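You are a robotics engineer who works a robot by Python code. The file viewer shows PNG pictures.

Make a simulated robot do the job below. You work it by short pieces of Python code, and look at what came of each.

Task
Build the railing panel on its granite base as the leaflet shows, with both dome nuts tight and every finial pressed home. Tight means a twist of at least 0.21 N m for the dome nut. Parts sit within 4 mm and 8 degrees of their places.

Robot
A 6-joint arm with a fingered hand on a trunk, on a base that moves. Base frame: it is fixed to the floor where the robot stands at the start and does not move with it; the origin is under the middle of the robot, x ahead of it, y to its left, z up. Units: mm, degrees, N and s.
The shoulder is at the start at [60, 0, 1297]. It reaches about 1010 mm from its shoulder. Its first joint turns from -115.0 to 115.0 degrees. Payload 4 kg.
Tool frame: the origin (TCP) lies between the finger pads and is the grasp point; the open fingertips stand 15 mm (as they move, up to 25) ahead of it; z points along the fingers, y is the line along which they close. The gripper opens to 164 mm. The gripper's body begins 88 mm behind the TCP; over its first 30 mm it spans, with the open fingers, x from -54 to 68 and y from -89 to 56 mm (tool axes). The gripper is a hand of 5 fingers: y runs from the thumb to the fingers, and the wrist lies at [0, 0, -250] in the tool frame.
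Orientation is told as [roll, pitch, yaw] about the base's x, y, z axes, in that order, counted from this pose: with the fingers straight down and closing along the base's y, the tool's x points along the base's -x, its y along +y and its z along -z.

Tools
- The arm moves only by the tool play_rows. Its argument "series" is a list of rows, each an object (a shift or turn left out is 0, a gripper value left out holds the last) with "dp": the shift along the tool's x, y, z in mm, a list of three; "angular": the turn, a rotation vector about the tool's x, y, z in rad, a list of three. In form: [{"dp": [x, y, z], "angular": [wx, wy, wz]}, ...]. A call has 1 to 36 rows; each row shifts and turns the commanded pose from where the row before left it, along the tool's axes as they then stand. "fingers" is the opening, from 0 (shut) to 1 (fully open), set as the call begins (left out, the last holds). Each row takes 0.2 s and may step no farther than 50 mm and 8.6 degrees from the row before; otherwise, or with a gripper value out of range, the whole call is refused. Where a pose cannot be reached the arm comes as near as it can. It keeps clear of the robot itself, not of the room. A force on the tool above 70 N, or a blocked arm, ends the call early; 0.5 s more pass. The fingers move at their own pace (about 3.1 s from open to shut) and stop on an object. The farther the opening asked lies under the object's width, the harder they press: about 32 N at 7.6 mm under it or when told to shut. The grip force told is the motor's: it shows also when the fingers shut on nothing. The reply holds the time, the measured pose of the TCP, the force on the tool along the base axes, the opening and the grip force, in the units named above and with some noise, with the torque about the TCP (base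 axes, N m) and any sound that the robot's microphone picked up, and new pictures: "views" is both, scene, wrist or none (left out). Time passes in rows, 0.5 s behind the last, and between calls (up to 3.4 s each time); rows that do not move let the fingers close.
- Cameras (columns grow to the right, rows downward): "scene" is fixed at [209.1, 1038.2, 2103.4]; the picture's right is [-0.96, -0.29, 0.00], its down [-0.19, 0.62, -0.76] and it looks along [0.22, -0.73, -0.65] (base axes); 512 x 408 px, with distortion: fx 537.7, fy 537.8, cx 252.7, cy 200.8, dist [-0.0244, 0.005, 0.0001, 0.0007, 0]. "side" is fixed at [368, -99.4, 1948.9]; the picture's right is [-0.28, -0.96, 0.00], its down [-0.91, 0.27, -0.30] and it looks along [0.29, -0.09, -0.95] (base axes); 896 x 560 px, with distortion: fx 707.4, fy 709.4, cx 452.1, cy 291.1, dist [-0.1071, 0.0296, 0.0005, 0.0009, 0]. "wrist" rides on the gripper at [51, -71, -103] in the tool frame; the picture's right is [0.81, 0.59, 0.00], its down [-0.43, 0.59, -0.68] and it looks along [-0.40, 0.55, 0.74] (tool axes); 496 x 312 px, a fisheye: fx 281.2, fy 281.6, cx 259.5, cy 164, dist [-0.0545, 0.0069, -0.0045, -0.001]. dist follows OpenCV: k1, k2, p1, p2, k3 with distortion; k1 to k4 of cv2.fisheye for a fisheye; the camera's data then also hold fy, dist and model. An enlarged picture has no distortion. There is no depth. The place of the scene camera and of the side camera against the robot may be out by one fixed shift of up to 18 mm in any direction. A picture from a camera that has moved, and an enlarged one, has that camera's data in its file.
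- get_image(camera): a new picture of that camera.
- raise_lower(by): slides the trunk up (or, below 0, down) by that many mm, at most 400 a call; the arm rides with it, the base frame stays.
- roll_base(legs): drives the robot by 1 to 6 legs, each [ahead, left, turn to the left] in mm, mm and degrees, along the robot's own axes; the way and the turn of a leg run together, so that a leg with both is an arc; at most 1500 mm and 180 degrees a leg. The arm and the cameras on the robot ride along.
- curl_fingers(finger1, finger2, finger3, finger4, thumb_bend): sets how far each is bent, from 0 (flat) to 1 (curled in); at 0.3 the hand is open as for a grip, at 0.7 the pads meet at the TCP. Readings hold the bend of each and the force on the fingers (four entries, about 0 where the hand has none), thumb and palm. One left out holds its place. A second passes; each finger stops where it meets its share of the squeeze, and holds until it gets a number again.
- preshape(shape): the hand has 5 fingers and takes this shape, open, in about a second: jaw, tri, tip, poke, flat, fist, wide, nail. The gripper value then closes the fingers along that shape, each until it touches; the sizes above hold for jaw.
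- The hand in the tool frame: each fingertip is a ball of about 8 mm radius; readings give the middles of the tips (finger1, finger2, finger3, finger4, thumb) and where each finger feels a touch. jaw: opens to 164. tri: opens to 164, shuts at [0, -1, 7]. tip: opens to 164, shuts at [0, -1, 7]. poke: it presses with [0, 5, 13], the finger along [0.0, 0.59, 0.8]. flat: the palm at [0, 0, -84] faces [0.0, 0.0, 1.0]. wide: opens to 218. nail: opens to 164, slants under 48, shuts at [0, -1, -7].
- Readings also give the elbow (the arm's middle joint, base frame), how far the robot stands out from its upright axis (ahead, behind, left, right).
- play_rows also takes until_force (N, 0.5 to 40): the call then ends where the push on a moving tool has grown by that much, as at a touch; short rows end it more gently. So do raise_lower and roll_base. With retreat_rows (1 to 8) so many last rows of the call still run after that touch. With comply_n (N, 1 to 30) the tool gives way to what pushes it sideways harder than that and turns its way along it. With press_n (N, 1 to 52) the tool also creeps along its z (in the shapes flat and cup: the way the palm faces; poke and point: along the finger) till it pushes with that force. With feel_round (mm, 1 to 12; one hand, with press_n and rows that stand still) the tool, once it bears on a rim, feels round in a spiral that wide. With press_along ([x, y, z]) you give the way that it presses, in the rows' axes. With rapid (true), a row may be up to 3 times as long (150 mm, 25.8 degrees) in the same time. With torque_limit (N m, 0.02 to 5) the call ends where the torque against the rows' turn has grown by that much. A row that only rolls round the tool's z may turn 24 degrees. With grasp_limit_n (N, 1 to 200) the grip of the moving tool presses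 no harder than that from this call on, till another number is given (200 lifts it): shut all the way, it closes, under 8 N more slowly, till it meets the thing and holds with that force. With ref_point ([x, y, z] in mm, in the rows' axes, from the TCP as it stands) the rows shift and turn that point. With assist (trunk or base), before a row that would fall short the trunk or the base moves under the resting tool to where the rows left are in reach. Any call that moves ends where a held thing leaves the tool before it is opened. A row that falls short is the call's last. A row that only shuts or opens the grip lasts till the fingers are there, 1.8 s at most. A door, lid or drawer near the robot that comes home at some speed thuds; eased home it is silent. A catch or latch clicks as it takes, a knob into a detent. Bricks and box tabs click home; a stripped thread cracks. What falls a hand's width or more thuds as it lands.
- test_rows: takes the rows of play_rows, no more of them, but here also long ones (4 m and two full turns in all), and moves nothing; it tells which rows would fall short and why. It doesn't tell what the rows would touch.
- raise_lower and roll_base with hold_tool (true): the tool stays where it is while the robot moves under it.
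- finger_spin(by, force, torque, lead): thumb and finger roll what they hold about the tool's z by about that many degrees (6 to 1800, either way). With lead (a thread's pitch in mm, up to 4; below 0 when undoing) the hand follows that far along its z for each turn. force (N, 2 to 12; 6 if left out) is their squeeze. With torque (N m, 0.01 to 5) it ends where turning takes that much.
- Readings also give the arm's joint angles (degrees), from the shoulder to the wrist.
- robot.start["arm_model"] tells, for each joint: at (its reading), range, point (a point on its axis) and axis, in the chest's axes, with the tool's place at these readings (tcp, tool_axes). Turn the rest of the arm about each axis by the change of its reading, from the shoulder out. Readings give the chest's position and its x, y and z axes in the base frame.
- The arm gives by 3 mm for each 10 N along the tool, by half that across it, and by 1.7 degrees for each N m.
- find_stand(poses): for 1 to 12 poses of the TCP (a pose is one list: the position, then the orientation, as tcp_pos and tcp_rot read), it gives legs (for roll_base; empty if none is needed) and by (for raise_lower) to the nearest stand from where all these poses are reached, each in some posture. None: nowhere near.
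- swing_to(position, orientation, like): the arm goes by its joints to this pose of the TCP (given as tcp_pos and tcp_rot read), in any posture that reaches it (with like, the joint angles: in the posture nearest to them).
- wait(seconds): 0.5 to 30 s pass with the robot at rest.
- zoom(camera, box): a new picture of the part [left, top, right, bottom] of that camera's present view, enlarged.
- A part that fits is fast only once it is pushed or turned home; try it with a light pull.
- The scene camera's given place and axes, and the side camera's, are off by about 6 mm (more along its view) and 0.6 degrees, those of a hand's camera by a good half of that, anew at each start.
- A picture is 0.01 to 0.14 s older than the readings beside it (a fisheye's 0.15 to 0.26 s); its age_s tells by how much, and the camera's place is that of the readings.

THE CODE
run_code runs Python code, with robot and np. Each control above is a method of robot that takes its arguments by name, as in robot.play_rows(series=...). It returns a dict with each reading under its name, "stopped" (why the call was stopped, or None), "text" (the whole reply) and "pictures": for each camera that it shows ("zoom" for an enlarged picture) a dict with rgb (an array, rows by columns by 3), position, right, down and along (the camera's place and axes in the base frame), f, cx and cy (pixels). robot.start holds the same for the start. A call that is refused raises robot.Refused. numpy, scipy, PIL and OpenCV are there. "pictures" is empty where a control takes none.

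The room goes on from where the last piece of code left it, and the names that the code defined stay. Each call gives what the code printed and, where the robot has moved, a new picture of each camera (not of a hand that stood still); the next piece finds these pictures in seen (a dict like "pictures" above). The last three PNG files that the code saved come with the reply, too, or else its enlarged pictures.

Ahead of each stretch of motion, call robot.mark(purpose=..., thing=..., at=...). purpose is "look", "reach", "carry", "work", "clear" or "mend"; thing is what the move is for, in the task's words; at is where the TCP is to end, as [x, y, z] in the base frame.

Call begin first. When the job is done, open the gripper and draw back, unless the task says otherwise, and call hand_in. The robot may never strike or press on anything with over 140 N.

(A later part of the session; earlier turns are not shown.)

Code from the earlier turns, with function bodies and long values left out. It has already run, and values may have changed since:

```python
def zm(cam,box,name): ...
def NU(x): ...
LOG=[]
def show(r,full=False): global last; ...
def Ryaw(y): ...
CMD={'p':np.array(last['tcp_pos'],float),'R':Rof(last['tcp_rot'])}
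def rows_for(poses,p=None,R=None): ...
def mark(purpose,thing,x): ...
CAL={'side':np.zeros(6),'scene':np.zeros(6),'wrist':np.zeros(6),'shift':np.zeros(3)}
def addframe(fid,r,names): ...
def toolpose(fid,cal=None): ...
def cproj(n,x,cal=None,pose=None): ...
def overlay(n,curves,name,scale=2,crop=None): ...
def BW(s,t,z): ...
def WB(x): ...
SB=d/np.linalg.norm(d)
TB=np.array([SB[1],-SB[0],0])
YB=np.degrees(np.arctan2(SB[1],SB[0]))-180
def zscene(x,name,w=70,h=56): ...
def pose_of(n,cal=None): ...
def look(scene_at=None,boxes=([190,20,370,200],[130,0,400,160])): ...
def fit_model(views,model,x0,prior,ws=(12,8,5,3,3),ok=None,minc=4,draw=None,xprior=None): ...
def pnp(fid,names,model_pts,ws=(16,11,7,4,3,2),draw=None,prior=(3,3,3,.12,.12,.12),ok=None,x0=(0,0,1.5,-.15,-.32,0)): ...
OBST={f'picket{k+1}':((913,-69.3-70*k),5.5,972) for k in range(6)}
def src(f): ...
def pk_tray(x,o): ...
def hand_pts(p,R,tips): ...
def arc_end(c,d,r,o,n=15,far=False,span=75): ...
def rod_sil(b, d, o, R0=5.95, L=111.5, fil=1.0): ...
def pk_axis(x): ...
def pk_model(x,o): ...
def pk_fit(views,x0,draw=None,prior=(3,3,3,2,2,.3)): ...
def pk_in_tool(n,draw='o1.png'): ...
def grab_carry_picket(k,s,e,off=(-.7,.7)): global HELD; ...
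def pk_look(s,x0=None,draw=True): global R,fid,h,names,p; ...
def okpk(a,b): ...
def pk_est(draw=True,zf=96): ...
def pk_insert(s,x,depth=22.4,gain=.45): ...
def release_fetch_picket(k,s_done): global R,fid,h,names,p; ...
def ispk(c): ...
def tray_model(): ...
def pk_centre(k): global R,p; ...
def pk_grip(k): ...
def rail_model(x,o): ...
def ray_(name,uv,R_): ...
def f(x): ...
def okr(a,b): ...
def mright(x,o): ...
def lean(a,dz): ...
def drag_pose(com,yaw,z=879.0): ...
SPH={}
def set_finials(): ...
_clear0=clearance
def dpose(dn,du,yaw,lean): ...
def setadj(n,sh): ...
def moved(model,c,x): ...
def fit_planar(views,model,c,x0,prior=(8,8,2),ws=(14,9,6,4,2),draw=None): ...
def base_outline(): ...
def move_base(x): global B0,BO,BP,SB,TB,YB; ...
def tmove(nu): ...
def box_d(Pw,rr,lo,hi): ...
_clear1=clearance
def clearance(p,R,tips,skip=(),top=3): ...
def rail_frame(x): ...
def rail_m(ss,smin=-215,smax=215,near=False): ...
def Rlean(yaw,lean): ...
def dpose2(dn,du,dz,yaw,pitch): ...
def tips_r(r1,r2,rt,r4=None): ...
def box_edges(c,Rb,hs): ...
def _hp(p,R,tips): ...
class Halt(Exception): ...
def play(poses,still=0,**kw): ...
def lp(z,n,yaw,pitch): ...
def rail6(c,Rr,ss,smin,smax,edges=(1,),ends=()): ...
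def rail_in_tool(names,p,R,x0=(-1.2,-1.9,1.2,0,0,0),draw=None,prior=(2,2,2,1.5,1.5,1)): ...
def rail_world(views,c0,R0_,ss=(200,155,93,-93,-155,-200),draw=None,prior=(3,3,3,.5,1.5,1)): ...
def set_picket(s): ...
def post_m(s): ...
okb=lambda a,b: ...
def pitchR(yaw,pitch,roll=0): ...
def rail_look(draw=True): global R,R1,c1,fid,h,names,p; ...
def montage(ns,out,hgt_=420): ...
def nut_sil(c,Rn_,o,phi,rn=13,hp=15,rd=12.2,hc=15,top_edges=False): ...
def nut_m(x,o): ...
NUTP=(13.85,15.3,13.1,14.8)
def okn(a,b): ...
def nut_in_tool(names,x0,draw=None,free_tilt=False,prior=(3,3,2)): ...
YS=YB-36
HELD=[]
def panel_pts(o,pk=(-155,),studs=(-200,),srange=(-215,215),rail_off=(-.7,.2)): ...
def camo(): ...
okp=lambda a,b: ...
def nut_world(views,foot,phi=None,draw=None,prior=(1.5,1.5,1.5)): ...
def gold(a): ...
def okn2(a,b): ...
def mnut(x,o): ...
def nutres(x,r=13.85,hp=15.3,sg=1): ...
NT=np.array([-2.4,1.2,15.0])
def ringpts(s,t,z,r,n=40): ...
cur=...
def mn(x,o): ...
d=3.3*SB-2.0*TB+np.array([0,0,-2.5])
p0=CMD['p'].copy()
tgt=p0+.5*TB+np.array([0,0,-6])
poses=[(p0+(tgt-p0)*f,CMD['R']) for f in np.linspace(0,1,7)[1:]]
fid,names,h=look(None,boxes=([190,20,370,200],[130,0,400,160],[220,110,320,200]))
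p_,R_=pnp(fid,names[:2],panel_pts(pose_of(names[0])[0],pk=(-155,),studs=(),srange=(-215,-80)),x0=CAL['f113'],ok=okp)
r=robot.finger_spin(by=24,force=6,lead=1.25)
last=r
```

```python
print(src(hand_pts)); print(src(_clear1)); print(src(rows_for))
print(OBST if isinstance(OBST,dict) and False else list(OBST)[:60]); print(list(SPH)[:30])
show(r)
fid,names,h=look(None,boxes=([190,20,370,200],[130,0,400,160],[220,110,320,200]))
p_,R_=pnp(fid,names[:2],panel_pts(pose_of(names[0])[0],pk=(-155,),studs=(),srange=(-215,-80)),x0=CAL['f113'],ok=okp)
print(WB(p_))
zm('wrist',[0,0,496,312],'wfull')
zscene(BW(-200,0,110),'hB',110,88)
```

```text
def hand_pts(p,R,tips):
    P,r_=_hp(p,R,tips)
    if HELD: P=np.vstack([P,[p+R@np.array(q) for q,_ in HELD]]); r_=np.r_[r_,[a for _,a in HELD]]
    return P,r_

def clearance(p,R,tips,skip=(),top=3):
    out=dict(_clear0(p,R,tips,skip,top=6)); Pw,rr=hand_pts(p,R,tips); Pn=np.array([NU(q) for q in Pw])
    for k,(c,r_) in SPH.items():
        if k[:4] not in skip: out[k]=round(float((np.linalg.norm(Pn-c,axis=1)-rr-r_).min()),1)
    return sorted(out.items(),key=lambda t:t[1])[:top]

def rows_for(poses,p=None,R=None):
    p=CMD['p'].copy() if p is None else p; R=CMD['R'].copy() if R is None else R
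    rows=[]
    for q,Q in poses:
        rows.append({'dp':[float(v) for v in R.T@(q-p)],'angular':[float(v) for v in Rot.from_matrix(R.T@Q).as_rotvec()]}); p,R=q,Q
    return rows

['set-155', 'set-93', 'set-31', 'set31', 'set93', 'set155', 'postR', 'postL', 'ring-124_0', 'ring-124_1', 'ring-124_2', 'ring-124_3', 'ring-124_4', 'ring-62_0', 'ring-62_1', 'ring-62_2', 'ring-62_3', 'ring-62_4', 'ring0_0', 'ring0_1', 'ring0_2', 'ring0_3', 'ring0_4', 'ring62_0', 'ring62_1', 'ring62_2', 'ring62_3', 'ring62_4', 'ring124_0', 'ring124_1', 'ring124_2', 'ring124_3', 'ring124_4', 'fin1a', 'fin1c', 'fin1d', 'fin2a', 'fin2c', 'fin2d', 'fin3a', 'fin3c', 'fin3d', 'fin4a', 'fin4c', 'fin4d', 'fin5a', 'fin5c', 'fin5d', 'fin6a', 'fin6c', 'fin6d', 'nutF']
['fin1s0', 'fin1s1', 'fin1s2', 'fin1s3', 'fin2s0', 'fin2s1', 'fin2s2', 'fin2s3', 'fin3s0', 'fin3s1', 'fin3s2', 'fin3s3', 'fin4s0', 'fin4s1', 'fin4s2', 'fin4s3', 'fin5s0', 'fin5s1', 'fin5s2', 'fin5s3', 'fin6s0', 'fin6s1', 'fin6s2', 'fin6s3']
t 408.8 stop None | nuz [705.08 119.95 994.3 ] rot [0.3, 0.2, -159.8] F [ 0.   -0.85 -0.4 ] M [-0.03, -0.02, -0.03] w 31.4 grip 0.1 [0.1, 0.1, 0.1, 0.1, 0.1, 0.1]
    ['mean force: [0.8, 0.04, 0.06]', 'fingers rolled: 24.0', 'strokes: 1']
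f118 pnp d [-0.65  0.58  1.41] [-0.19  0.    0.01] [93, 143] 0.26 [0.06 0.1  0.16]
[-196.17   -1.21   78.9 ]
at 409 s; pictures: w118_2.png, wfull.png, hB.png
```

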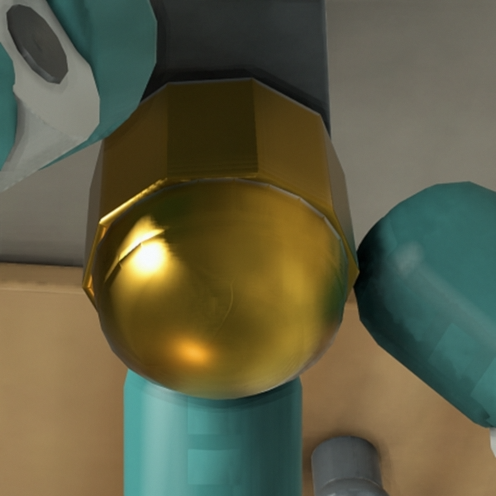

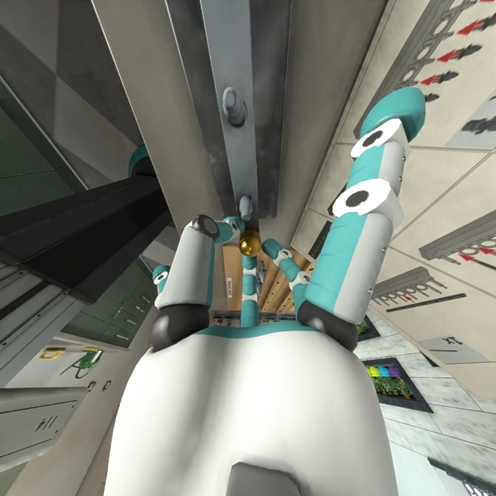

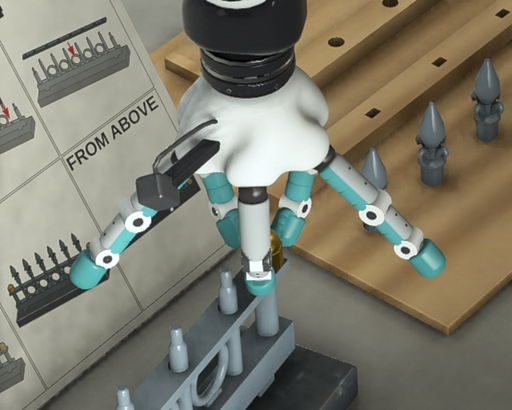

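```python
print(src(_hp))
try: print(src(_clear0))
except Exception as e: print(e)
print(OBST['set-155'],OBST['postR'],HELD)
CMD['R']=Ryaw(YS-24)
HELD.clear()
pc=BW(-200,.2,75)
for dy in range(-150,181,10):
    R=Ryaw(YB+dy)
    a=clearance(pc,R,tips_r(118,25,25),skip=('post',))
    b=clearance(pc,R,tips_r(95,21,21),skip=('post',))
    print(dy,a,b)
```

```text
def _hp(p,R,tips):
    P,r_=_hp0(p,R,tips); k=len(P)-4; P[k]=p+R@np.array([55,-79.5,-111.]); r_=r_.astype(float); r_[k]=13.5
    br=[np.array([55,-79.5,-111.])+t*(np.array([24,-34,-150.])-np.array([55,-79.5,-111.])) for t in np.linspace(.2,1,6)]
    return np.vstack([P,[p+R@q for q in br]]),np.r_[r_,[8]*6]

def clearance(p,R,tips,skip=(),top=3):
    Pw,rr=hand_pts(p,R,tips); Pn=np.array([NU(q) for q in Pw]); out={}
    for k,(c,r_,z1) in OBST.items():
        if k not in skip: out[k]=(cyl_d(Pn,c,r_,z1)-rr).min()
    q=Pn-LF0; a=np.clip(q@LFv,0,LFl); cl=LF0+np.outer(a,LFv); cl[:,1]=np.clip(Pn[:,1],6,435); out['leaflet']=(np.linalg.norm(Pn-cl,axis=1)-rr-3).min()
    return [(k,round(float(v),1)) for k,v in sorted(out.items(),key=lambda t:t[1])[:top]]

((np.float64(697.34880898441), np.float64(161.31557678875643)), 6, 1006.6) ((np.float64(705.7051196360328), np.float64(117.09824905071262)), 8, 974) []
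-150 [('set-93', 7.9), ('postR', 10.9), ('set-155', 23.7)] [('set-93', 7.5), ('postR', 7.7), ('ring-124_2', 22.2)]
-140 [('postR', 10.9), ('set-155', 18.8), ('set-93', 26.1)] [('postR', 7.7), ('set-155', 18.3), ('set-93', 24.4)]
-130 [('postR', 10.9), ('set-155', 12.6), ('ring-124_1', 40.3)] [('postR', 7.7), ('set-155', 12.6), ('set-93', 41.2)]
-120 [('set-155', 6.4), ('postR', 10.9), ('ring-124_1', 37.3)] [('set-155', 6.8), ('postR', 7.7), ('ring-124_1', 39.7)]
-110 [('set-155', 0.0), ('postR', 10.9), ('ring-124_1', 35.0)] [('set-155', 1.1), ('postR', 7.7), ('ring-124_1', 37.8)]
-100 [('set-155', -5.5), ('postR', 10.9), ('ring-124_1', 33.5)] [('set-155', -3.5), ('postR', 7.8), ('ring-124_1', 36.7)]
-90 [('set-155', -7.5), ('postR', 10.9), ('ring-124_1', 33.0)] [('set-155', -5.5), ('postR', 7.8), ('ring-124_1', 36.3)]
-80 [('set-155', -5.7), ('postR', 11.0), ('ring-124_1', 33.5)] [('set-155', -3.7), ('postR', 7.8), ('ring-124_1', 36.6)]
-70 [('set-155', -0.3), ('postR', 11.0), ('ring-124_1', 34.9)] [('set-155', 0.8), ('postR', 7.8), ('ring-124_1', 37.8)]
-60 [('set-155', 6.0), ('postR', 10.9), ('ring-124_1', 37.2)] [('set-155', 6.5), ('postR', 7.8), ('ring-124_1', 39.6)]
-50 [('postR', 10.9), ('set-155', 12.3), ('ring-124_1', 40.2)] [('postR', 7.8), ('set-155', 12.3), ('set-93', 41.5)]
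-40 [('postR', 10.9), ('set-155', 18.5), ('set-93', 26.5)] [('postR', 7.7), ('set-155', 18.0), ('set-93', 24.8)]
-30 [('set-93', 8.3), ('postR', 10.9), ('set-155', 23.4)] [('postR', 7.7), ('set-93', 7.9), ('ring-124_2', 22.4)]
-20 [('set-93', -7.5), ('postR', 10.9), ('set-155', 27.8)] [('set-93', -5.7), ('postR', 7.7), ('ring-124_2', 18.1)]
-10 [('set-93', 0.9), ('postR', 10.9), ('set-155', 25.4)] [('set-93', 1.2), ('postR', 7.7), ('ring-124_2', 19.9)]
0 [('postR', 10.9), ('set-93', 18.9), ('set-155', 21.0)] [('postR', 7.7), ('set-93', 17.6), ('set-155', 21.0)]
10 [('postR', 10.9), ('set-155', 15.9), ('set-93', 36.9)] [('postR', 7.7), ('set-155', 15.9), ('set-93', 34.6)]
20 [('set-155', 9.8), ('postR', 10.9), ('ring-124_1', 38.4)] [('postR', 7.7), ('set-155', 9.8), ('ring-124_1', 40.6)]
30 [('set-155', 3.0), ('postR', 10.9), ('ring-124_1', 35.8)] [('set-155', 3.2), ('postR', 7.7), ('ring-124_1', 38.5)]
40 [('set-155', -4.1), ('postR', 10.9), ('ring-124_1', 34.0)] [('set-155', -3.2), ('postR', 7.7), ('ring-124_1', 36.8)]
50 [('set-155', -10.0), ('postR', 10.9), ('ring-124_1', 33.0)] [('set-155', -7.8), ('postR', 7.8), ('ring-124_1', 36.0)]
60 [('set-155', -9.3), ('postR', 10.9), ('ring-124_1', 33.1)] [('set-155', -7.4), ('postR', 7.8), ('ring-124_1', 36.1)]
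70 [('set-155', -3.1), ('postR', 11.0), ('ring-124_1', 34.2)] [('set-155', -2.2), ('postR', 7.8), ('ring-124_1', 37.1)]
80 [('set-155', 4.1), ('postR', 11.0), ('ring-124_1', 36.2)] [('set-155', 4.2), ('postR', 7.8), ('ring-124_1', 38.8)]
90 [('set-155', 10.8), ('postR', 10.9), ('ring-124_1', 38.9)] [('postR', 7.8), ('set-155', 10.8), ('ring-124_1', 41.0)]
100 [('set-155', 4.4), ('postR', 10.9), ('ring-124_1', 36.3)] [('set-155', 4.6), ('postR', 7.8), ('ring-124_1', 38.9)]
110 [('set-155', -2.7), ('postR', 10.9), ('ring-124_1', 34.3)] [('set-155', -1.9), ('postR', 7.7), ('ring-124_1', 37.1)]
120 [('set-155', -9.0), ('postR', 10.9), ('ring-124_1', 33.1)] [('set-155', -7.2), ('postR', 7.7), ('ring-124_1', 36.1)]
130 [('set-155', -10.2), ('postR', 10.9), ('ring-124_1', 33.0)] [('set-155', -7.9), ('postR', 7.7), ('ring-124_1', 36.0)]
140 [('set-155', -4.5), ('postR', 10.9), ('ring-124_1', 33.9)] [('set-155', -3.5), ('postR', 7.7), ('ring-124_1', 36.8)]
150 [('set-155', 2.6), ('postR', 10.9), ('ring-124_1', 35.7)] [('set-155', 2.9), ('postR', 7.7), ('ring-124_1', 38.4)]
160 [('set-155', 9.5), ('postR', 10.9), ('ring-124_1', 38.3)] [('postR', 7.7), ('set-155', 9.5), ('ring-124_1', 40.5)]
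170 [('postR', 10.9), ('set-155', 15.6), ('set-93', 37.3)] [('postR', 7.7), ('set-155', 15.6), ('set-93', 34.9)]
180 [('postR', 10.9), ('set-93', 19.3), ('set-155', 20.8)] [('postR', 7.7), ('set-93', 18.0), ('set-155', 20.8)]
at 409 s; pictures: none, as the robot has not moved
```

```python
for L in LOG:
    if 336<L['time_s']<366: print(L['time_s'],NU(L['tcp_pos']),NU(L['wrist_force']),L.get('mean force'),L['finger forces'],L['stopped'])
for dy in range(-70,121,10):
    R=Ryaw(YB+dy)
    T2=tips_r(74,25,25,118); T2[1]=[.588*74,.809*74,6.5]
    T3=tips_r(74,25,25,118)
    print(dy,clearance(pc,R,T2,skip=('postR',),top=4),clearance(pc,R,T3,skip=('postR',),top=2))
```

```text
337.8 [ 740.7  -439.81  888.1 ] [-0.82 -0.09 -0.5 ] None [0.1, 0.1, 0.1, 0.0, 0.2, 0.0] None
339.2 [ 740.01 -439.96  877.  ] [-4.2  -0.19 10.6 ] None [0.0, 8.7, 5.9, 0.0, 0.1, 0.0] None
346.1 [ 747.62 -112.02  884.1 ] [-0.48  0.14  1.1 ] None [0.0, 0.1, 0.7, 0.0, 0.1, 0.0] stopped in row 30: the held thing left the tool; the commanded pose is now the measured one
347.2 [ 756.04 -120.5   886.6 ] [-0.36 -0.46  2.4 ] None [0.0, 0.0, 2.1, 0.1, 0.0, 0.1] None
348.7 [ 756.13 -122.17  884.9 ] [ 0.87 -0.32  0.1 ] [-0.14, -0.13, 0.13] [0.0, 0.1, 0.0, 0.0, 0.0, 0.1] None
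350.2 [ 754.07 -119.53  880.8 ] [-5.14  2.88 10.3 ] None [0.0, 5.6, 8.0, 0.1, 0.0, 0.0] None
353.8 [751.21 -47.96 878.4 ] [-0.99 -4.75  8.4 ] None [0.1, 10.2, 2.9, 0.0, 0.0, 0.0] None
357.0 [748.9   15.59 879.3 ] [ 1.94 -2.05  5.4 ] None [0.0, 6.0, 3.6, 0.1, 0.0, 0.0] None
358.1 [747.45  16.33 890.9 ] [ 0.44 -0.05 -0.7 ] None [0.0, 0.0, 0.1, 0.1, 0.0, 0.0] stopped in row 4: the held thing left the tool; the commanded pose is now the measured one
359.9 [791.03  78.86 942.  ] [0.42 0.59 0.1 ] None [0.0, 0.1, 0.1, 0.0, 0.1, 0.0] None
362.2 [791.92  79.62 898.6 ] [ 0.18 -0.47  0.1 ] None [0.0, 0.1, 0.1, 0.0, 0.0, 0.0] None
364.5 [791.49  79.35 868.2 ] [-1.8  -1.75  0.3 ] None [0.0, 1.3, 0.0, 0.0, 0.0, 0.0] stopped in row 8: the force on the tool changed by as much as was asked; the commanded pose now lies on the row's line, as far along as the tool got
365.2 [790.73  80.24 866.4 ] [-0.39 -0.68  1.5 ] None [0.1, 1.8, 0.0, 0.1, 0.0, 0.0] None
-70 [('set-155', -0.3), ('ring-124_1', 34.9), ('ring-124_0', 37.5), ('ring-124_2', 43.8)] [('set-155', -0.3), ('ring-124_1', 34.9)]
-60 [('set-155', 6.0), ('ring-124_1', 37.2), ('ring-124_0', 39.4), ('ring-124_2', 44.5)] [('set-155', 6.0), ('ring-124_1', 37.2)]
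-50 [('set-155', 12.3), ('ring-124_2', 33.3), ('ring-124_1', 34.1), ('ring-124_3', 40.8)] [('set-155', 12.3), ('ring-124_2', 33.3)]
-40 [('set-155', 18.5), ('ring-124_2', 22.7), ('ring-124_1', 25.9), ('set-93', 28.9)] [('set-155', 18.5), ('ring-124_2', 22.7)]
-30 [('ring-124_2', 14.3), ('set-155', 16.0), ('set-93', 17.4), ('ring-124_1', 19.7)] [('ring-124_2', 14.3), ('set-155', 16.0)]
-20 [('ring-124_2', 11.0), ('set-93', 11.2), ('set-155', 13.6), ('ring-124_1', 17.0)] [('ring-124_2', 11.0), ('set-93', 11.2)]
-10 [('ring-124_2', 12.0), ('set-93', 13.9), ('set-155', 14.5), ('ring-124_1', 18.0)] [('ring-124_2', 12.0), ('set-93', 13.9)]
0 [('set-155', 18.5), ('ring-124_2', 18.7), ('ring-124_1', 22.8), ('set-93', 23.7)] [('set-155', 18.5), ('ring-124_2', 18.7)]
10 [('set-155', 24.6), ('ring-124_2', 28.6), ('ring-124_1', 30.4), ('ring-124_3', 36.2)] [('set-155', 15.9), ('ring-124_2', 28.6)]
20 [('set-155', 29.2), ('ring-124_2', 35.5), ('ring-124_1', 35.9), ('ring-124_3', 43.0)] [('set-155', 9.8), ('ring-124_1', 38.4)]
30 [('set-155', 22.3), ('ring-124_2', 24.7), ('ring-124_1', 27.4), ('set-93', 31.4)] [('set-155', 3.0), ('ring-124_1', 35.8)]
40 [('ring-124_2', 15.7), ('set-155', 16.8), ('set-93', 19.4), ('ring-124_1', 20.7)] [('set-155', -4.1), ('ring-124_1', 34.0)]
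50 [('ring-124_2', 11.1), ('set-93', 11.8), ('set-155', 13.8), ('ring-124_1', 17.3)] [('set-155', -10.0), ('ring-124_1', 33.0)]
60 [('ring-124_2', 11.4), ('set-93', 12.6), ('set-155', 14.1), ('ring-124_1', 17.6)] [('set-155', -9.3), ('ring-124_1', 33.1)]
70 [('ring-124_2', 17.0), ('set-155', 17.5), ('set-93', 21.4), ('ring-124_1', 21.6)] [('set-155', -3.1), ('ring-124_1', 34.2)]
80 [('set-155', 17.0), ('ring-124_2', 26.5), ('ring-124_1', 28.7), ('set-93', 33.8)] [('set-155', 4.1), ('ring-124_1', 36.2)]
90 [('set-155', 11.1), ('ring-124_2', 37.4), ('ring-124_1', 37.5), ('ring-124_0', 40.9)] [('set-155', 10.8), ('ring-124_1', 38.9)]
100 [('set-155', 4.4), ('ring-124_1', 36.3), ('ring-124_0', 38.6), ('ring-124_2', 44.3)] [('set-155', 4.4), ('ring-124_1', 36.3)]
110 [('set-155', -2.7), ('ring-124_1', 34.3), ('ring-124_0', 37.0), ('ring-124_2', 41.6)] [('set-155', -2.7), ('ring-124_1', 34.3)]
120 [('set-155', -9.0), ('ring-124_1', 33.1), ('ring-124_0', 36.1), ('ring-124_2', 40.0)] [('set-155', -9.0), ('ring-124_1', 33.1)]
at 409 s; pictures: none, as the robot has not moved
```

```python
def nut_top(c,Rn_,o,phi):
    rn,hp=13.85,15.3; ol=Rn_.T@(o-c); az0=np.arctan2(ol[1],ol[0]); P=[];Nn=[]
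    for t in az0+np.radians(np.linspace(-85,85,30)):
        rel=(t-np.radians(phi))%(np.pi/5)-np.pi/10; rr=rn*np.cos(np.pi/10)/np.cos(rel); e=np.array([np.cos(t),np.sin(t),0]); q=rr*e+[0,0,hp]
        f=np.array([np.cos(t-rel),np.sin(t-rel),0]); v=(ol-q)/np.linalg.norm(ol-q); n_=f*v[2]-np.array([0,0,1.])*(v@f); P.append(q); Nn.append(n_/np.linalg.norm(n_))
    return c+np.array(P)@Rn_.T,np.array(Nn)@Rn_.T
def nutfit(n0,fid,x0,prior=(2,2,1.),draw=None,ws=(14,10,7,5,3)):
    p_,R_=toolpose(fid); Rn_=R_@np.diag([1,-1,-1.]); best=None
    def m(x,o): return nut_sil(p_+R_@x[:3],Rn_,o,x[3],*NUTP)
    okk=lambda a,b:(a[...,0]>1.25*a[...,2])
    for ph in (0,9,18,27):
      for dx in ((0,0),(1,0.7),(-1,-.7)):
        x,i=fit_model([n0],m,[x0[0]+dx[0],x0[1]+dx[1],x0[2],ph],[*prior,20],ws=ws,ok=okk,minc=3,xprior=[*x0,ph]); sc=sum(i['n'])/(i['med']+.3)
        if best is None or sc>best[0]: best=(sc,x)
    x,i=fit_model([n0],m,best[1],[*prior,20],ws=(3,3),ok=okk,minc=3,draw=draw,xprior=[*x0,best[1][3]]); print('nut in tool',x,i); return x
x=nutfit(names[2],fid,[-2,1,15.3],draw=['nA.png'])
print(WB(p_+R_@x[:3]))
```

```text
nut in tool [-1.16  2.93 16.95 39.54] {'n': [56], 'med': 0.36, 'sd': array([0.06, 0.09, 0.13, 0.64])}
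[-199.39   -0.66   61.97]
at 409 s; pictures: nA.png
```

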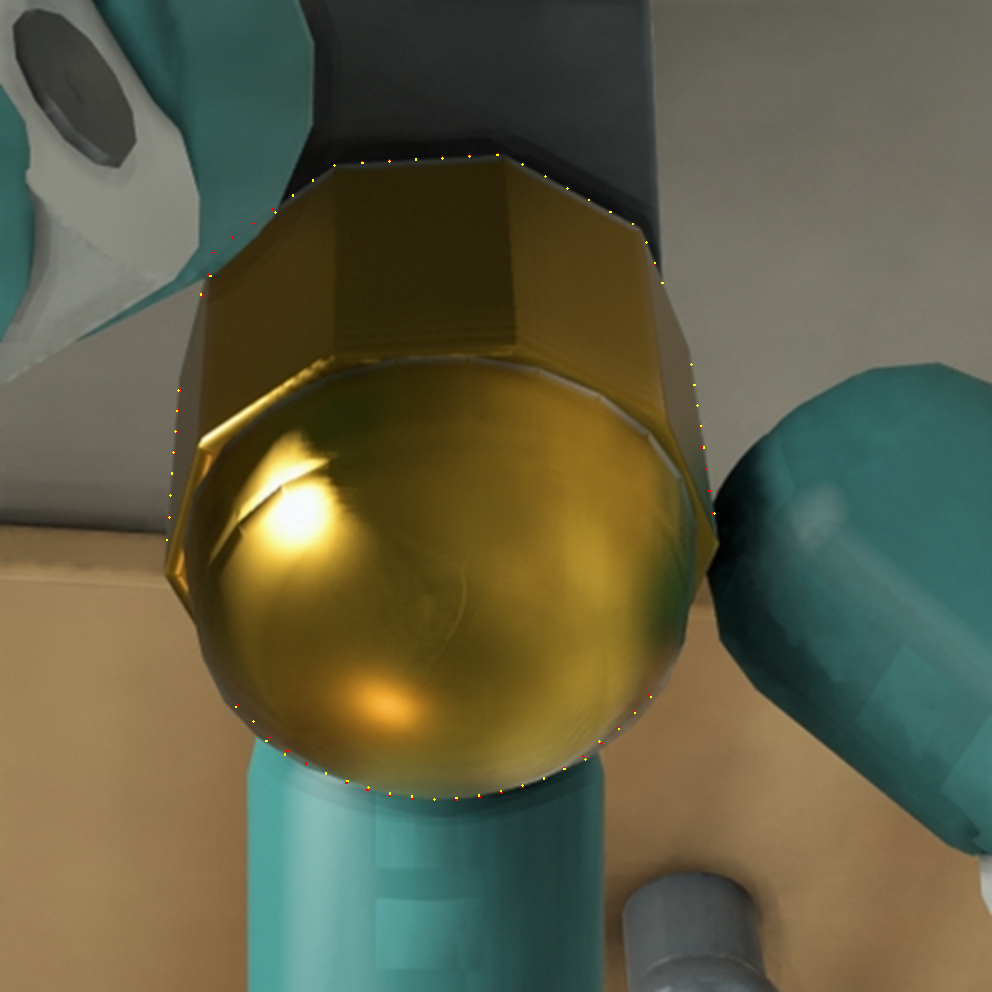

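```python
mark('work','dome nut',CMD['p']+[0,0,-3])
r=robot.curl_fingers(finger1=.38,finger2=.615,finger3=.615,thumb_bend=.615); show(r); print(r['fingertips'],r['bend'])
assert 68<np.hypot(*r['fingertips'][0][:2])<80
def roll(dy0,dy1,d=np.zeros(3),**kw):
    tot=abs(dy1-dy0); n=int(np.ceil(tot/23))+ (1 if tot>20 else 0)
    v=np.minimum(np.minimum(np.arange(n)+.9,n-np.arange(n)-.1),1.55); f=np.cumsum(v)/v.sum()
    assert np.max(np.diff(np.r_[0,f]))*tot<24
    p0=CMD['p'].copy(); return play([(p0+d*k,Ryaw(YB+dy0+(dy1-dy0)*k)) for k in f],**kw)
d=R_@np.array([-.6,1.8,0]); d[2]=0; print(WB(BW(0,0,0)+d))
CMD['R']=Ryaw(YB-60)
r=roll(-60,24,d)
fid,names,h=look(BW(-200,0,75),boxes=([190,20,370,200],[130,0,400,160],[220,110,320,200]))
p_,R_=toolpose(fid)
x=nutfit(names[2],fid,[-.3,.8,16.5],prior=(2,2,.5),draw=['nA.png'])
```

```text
t 410.1 stop None | nuz [705.08 119.95 994.4 ] rot [0.3, 0.2, -159.8] F [-0.28 -0.11 -0.2 ] M [-0.01, -0.01, -0.01] w 77.6 grip 0.0 [0.0, 0.0, 0.0, 0.0, 0.0, 0.0]
    ['mean force: [-0.19, 0.2, -0.1]']
[[93.0, -29.9, 2.9], [14.5, 21.2, 6.5], [-15.2, 21.7, 7.6], [-112.8, -37.3, -11.4], [-0.5, -27.0, 7.1]] [0.24, 0.61, 0.61, 0.0, 0.61]
Traceback (most recent call last):
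  File "code231", line 3, in <module>
    assert 68<np.hypot(*r['fingertips'][0][:2])<80
           ^^^^^^^^^^^^^^^^^^^^^^^^^^^^^^^^^^^^^^^
AssertionError
at 410 s; pictures: scene, wrist, side
```

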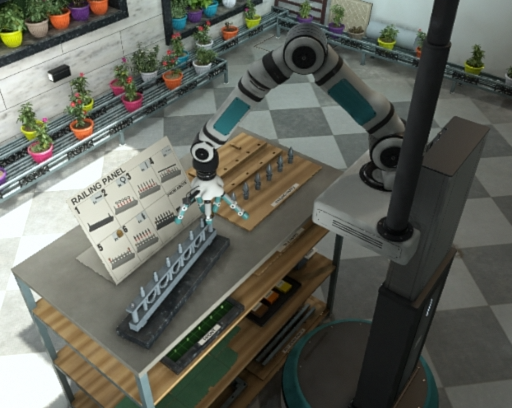

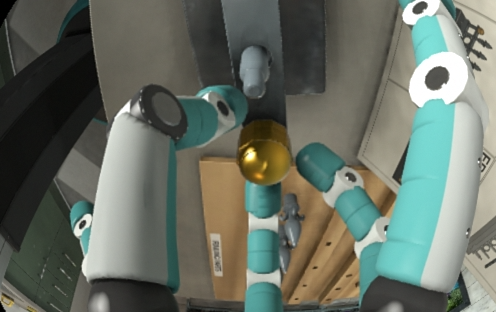

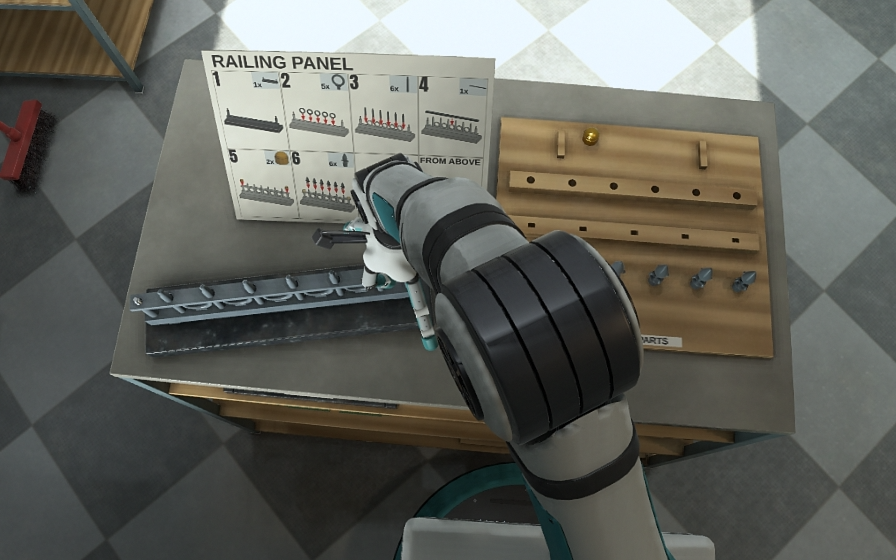

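```python
r=robot.get_image(camera='wrist'); print(r['text'])
if 'fingertips' not in r: r=robot.wait(seconds=.5)
show(r); print(r['fingertips'],r['bend'])
assert 68<np.hypot(*r['fingertips'][0][:2])<80
def roll(dy0,dy1,d=np.zeros(3),**kw):
    tot=abs(dy1-dy0); n=int(np.ceil(tot/23))+ (1 if tot>20 else 0)
    v=np.minimum(np.minimum(np.arange(n)+.9,n-np.arange(n)-.1),1.55); f=np.cumsum(v)/v.sum()
    assert np.max(np.diff(np.r_[0,f]))*tot<24
    p0=CMD['p'].copy(); return play([(p0+d*k,Ryaw(YB+dy0+(dy1-dy0)*k)) for k in f],**kw)
d=R_@np.array([-.6,1.8,0]); d[2]=0; print(WB(BW(0,0,0)+d))
CMD['R']=Ryaw(YB-60)
r=roll(-60,24,d)
fid,names,h=look(BW(-200,0,75),boxes=([190,20,370,200],[130,0,400,160],[220,110,320,200]))
p_,R_=toolpose(fid)
x=nutfit(names[2],fid,[-.3,.8,16.5],prior=(2,2,.5),draw=['nA.png'])
```

```text
taken
t 410.6 stop None | nuz [705.08 119.95 994.4 ] rot [0.3, 0.2, -159.8] F [ 0.08 -0.5  -0.2 ] M [-0.03, -0.01, -0.01] w 71.6 grip 0.0 [0.1, 0.1, 0.1, 0.0, 0.0, 0.0]
    ['mean force: [-0.2, 0.26, -0.03]']
[[86.7, -28.2, 5.1], [14.5, 21.2, 6.5], [-15.2, 21.7, 7.6], [-112.8, -37.3, -11.4], [-0.5, -27.0, 7.1]] [0.29, 0.61, 0.61, 0.0, 0.61]
Traceback (most recent call last):
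  File "code232", line 4, in <module>
    assert 68<np.hypot(*r['fingertips'][0][:2])<80
           ^^^^^^^^^^^^^^^^^^^^^^^^^^^^^^^^^^^^^^^
AssertionError
at 411 s; pictures: scene, wrist, side
```

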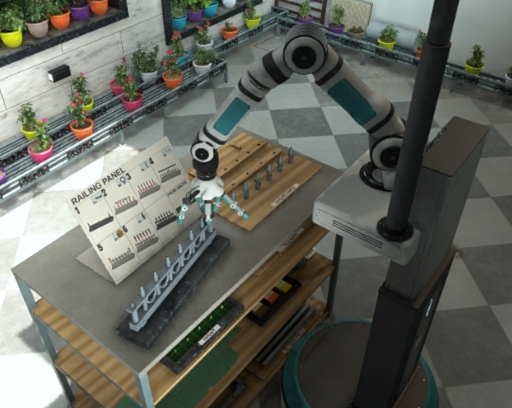

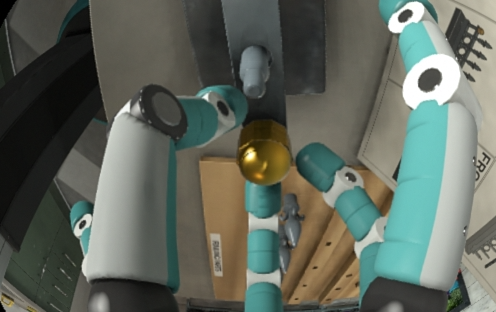

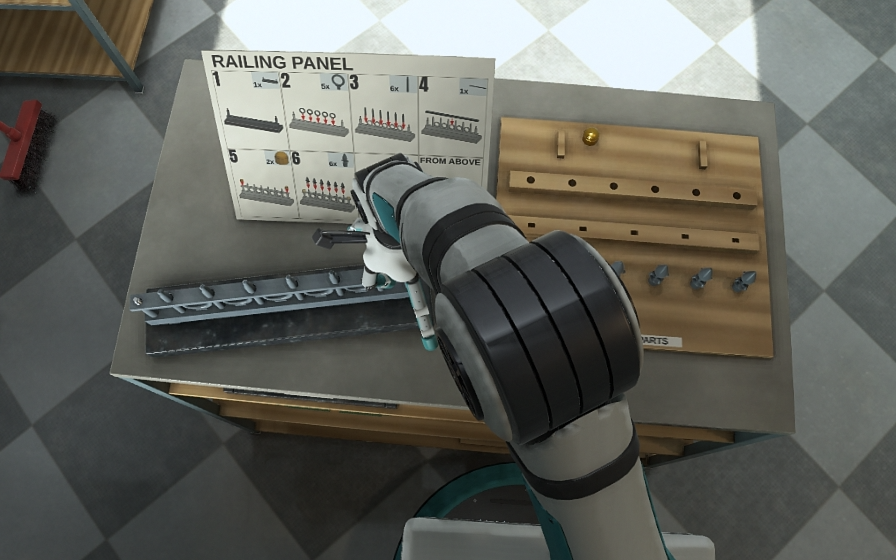

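```python
r=robot.wait(seconds=1.0)
show(r); print(r['fingertips'],r['bend'])
def roll(dy0,dy1,d=np.zeros(3),**kw):
    tot=abs(dy1-dy0); n=int(np.ceil(tot/23))+ (1 if tot>20 else 0)
    v=np.minimum(np.minimum(np.arange(n)+.9,n-np.arange(n)-.1),1.55); f=np.cumsum(v)/v.sum()
    assert np.max(np.diff(np.r_[0,f]))*tot<24
    p0=CMD['p'].copy(); return play([(p0+d*k,Ryaw(YB+dy0+(dy1-dy0)*k)) for k in f],**kw)
assert 68<np.hypot(*r['fingertips'][0][:2])<80
d=R_@np.array([-.6,1.8,0]); d[2]=0; print(WB(BW(0,0,0)+d))
CMD['R']=Ryaw(YB-60)
r=roll(-60,24,d)
fid,names,h=look(BW(-200,0,75),boxes=([190,20,370,200],[130,0,400,160],[220,110,320,200]))
p_,R_=toolpose(fid)
x=nutfit(names[2],fid,[-.3,.8,16.5],prior=(2,2,.5),draw=['nA.png'])
```

```text
t 411.6 stop None | nuz [705.08 119.95 994.4 ] rot [0.3, 0.2, -159.8] F [-0.47 -0.18  0.6 ] M [-0.02, -0.02, -0.02] w 63.3 grip 0.0 [0.0, 0.1, 0.0, 0.0, 0.1, 0.0]
    ['mean force: [0.09, 0.01, 0.0]']
[[78.6, -24.8, 7.4], [14.5, 21.2, 6.5], [-15.2, 21.7, 7.6], [-112.8, -37.3, -11.4], [-0.5, -27.0, 7.1]] [0.34, 0.61, 0.61, 0.0, 0.61]
Traceback (most recent call last):
  File "code233", line 8, in <module>
    assert 68<np.hypot(*r['fingertips'][0][:2])<80
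           ^^^^^^^^^^^^^^^^^^^^^^^^^^^^^^^^^^^^^^^
AssertionError
at 412 s; pictures: scene, wrist, side
```

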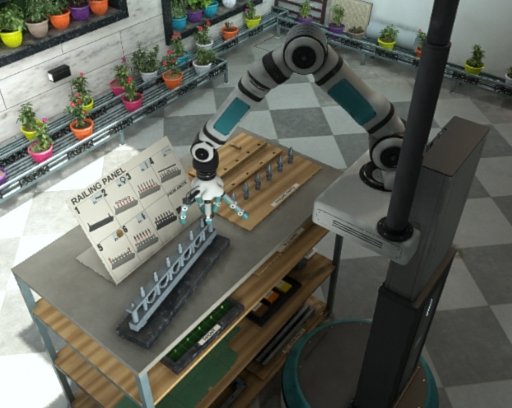

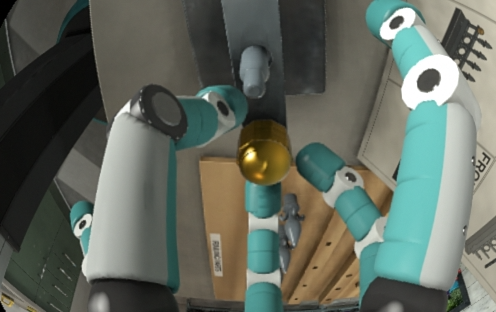

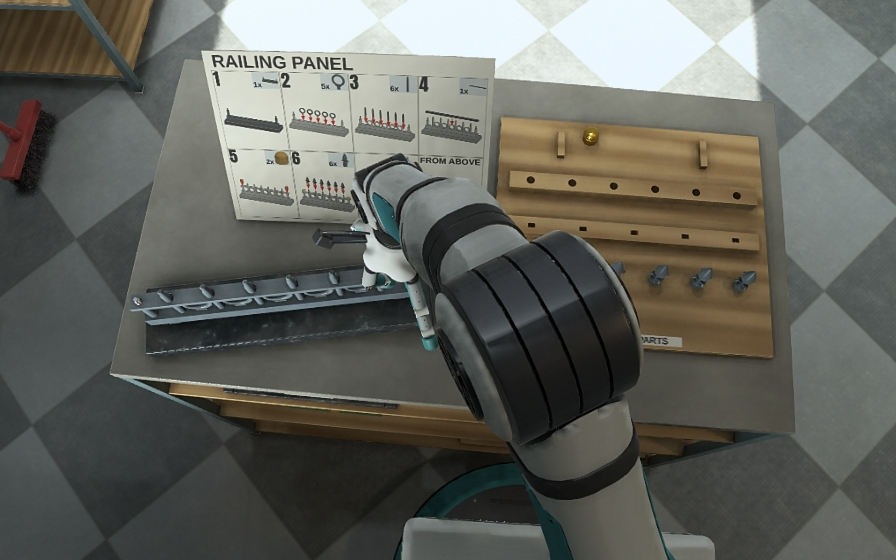

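```python
print(clearance(pc,Ryaw(YB-18),tips_r(82,26,27,118),skip=('postR',)))
d=R_@np.array([-.6,1.8,0]); d[2]=0; print(WB(BW(0,0,0)+d))
CMD['R']=Ryaw(YB-60)
p0=CMD['p'].copy(); f=np.cumsum([5,10,16,20,20,13])/84
r=play([(p0+d*k,Ryaw(YB-60+84*k)) for k in f],grasp_limit_n=12); print(r['fingertips'],r['bend'])
fid,names,h=look(BW(-200,0,75),boxes=([190,20,370,200],[130,0,400,160],[220,110,320,200]))
p_,R_=toolpose(fid)
x=nutfit(names[2],fid,[-.3,.8,16.5],prior=(2,2,.5),draw=['nA.png'])
```

```text
[('set-93', 4.8), ('ring-124_2', 11.1), ('ring-124_3', 16.2)]
[-1.86  0.38  0.  ]
t 413.2 stop None | nuz [706.16 117.36 994.3 ] rot [0.0, 0.0, -75.9] F [-0.19 -0.07 -0.8 ] M [0.02, 0.0, 0.0] w 55.3 grip 0.0 [0.0, 0.1, 0.0, 0.0, 0.1, 0.0]
    ["joints allow a turn about the tool's z of: [170.0, -160.0]"]
    cmd [705.8  119.05 994.6 ] meas-cmd [ 0.36 -1.69 -0.3 ]
[[70.5, -23.1, 6.5], [14.5, 21.2, 6.5], [-15.2, 21.7, 7.6], [-112.8, -37.3, -11.4], [-0.5, -27.0, 7.1]] [0.38, 0.61, 0.61, 0.0, 0.61]
nut in tool [-0.33 -0.27 17.15 -6.99] {'n': [59], 'med': 0.44, 'sd': array([0.06, 0.08, 0.13, 0.6 ])}
at 413 s; pictures: scene, wrist, side, w119_2.png, h119.png, nA.png
```

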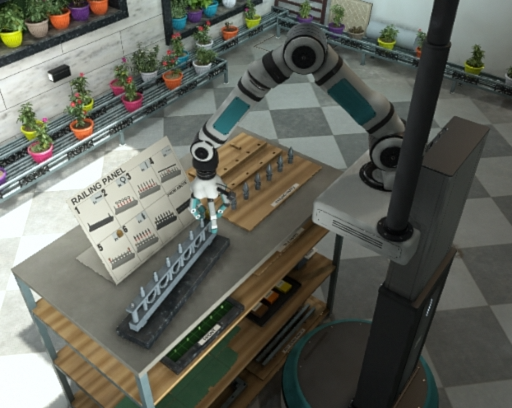

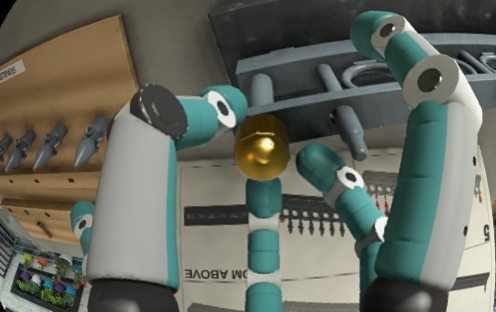

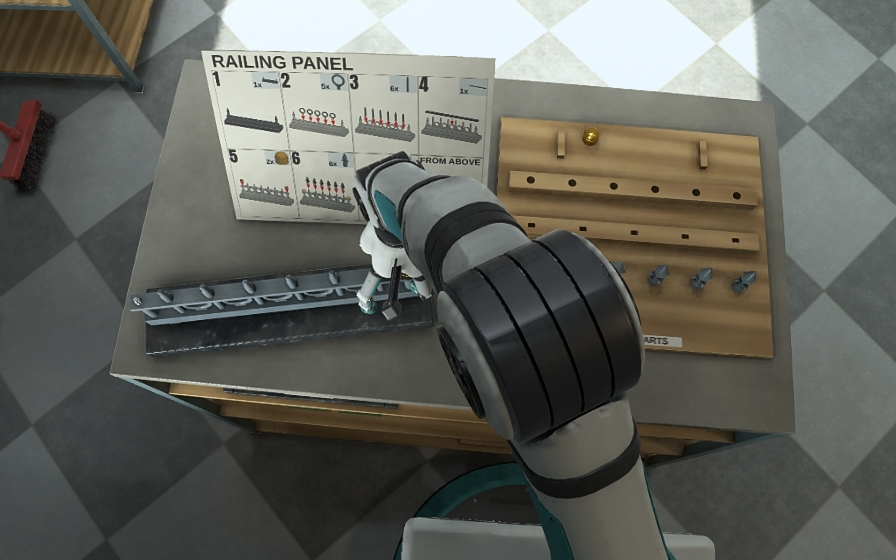

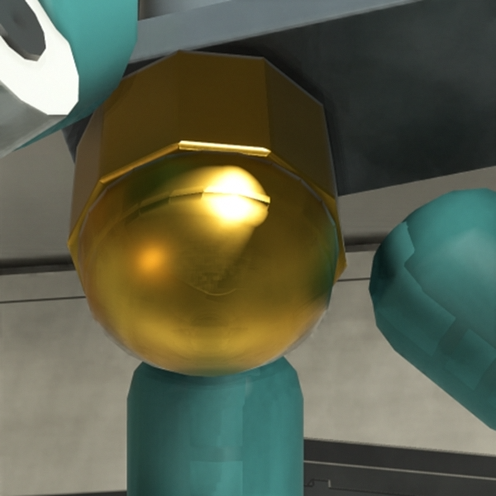

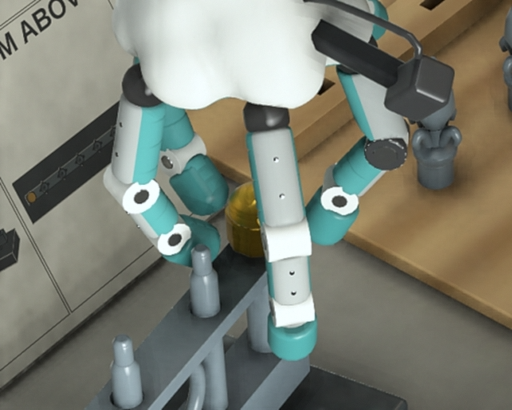

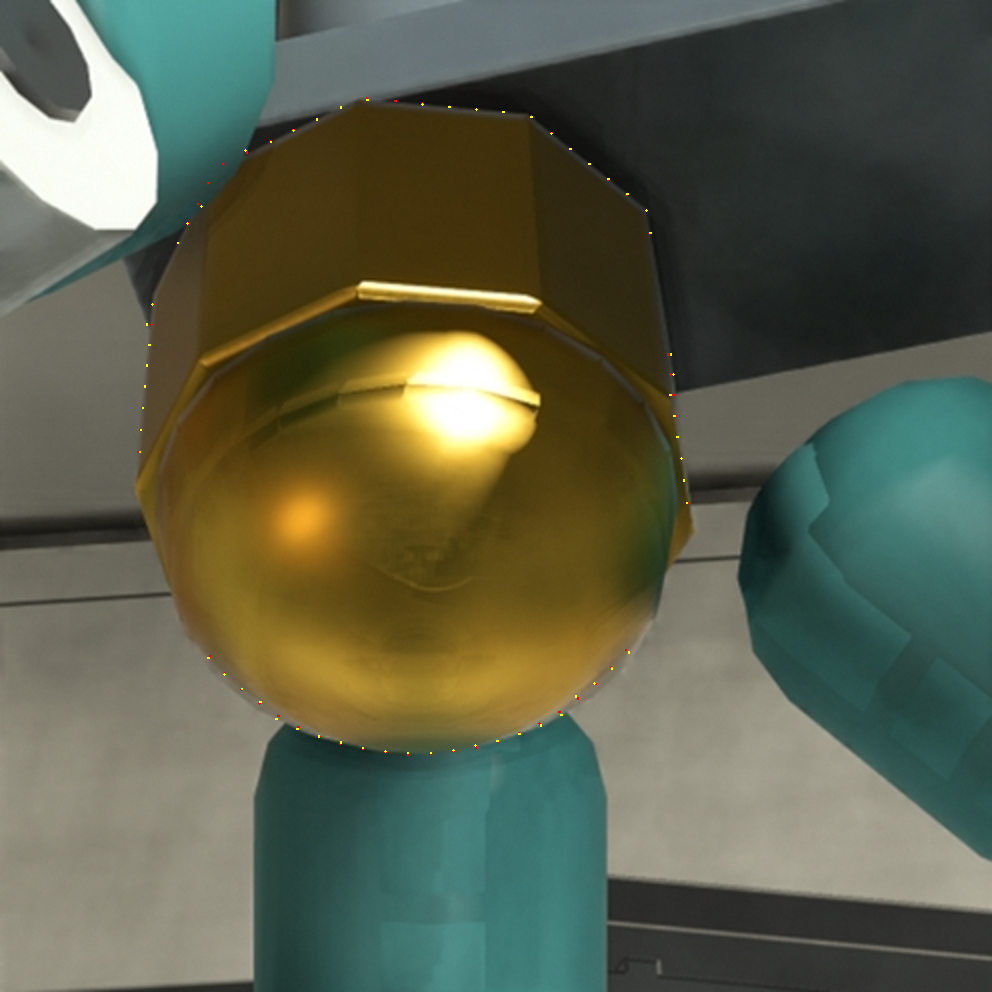

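```python
x_a=x.copy()
r=robot.curl_fingers(finger2=.7,finger3=.7,thumb_bend=.7); show(r); print(r['fingertips'],r['bend'])
if sum(f>1 for f in r['finger forces'])<2:
    r=robot.wait(seconds=.5); show(r)
zm('wrist',[220,110,320,200],'wG'); addframe('fG',last,['wG']); xg=nutfit('wG','fG',[-.3,.3,16.5],prior=(2,2,.5))
r=roll(24,-62,np.array([0,0,-.3]),torque_limit=.15); print(r['fingertips'],r['bend'])
fid,names,h=look(BW(-200,0,75),boxes=([220,110,320,200],))
x=nutfit(names[0],fid,[-.3,.8,16.5],prior=(2,2,.5),draw=['nA.png'])
```

```text
t 414.5 stop None | nuz [705.9  118.33 995.6 ] rot [0.0, 0.0, -76.2] F [-3.53 -1.11  4.1 ] M [0.02, 0.06, 0.02] w 55.6 grip 4.6 [0.0, 1.5, 2.0, 0.0, 5.5, 0.0]
    ['mean force: [-1.01, -0.24, 0.72]', 'touch: [-, [7.1, 10.3, 8.3], [-7.9, 11.3, 9.1], -, [-1.2, -13.3, 9.7]]']
[[70.5, -23.1, 6.5], [11.1, 16.3, 7.9], [-12.3, 17.7, 9.0], [-112.8, -37.3, -11.4], [0.6, -19.1, 10.0]] [0.38, 0.64, 0.63, 0.0, 0.7]
fG [702.85 118.34 996.87] [705.9  118.33 995.6 ] [ -0.11  -0.12 -76.24] [0.0, 0.0, -76.2]
nut in tool [-0.73  0.2  17.67 -8.44] {'n': [45], 'med': 0.31, 'sd': array([0.07, 0.12, 0.16, 0.48])}
t 415.9 stop None | nuz [706.24 117.71 995.6 ] rot [0.2, -0.2, -162.3] F [-1.03  2.18  0.6 ] M [0.05, 0.0, 0.04] w 55.9 grip 4.7 [0.1, 2.2, 1.5, 0.1, 5.2, 0.1]
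    ['touch: [-, [8.5, 10.3, 9.0], [-8.1, 10.7, 9.8], -, [-1.2, -12.2, 11.1]]', "joints allow a turn about the tool's z of: [90.0, -250.0]"]
    cmd [705.8  119.05 994.3 ] meas-cmd [ 0.44 -1.33  1.3 ]
[[70.5, -23.1, 6.5], [12.6, 15.1, 9.1], [-12.9, 16.3, 10.3], [-112.8, -37.3, -11.4], [0.2, -17.2, 11.1]] [0.38, 0.63, 0.62, 0.0, 0.7]
nut in tool [-0.79  1.32 17.73  3.03] {'n': [40], 'med': 0.45, 'sd': array([0.07, 0.12, 0.16, 0.8 ])}
at 416 s; pictures: scene, wrist, side, w120_0.png, h120.png, nA.png
```

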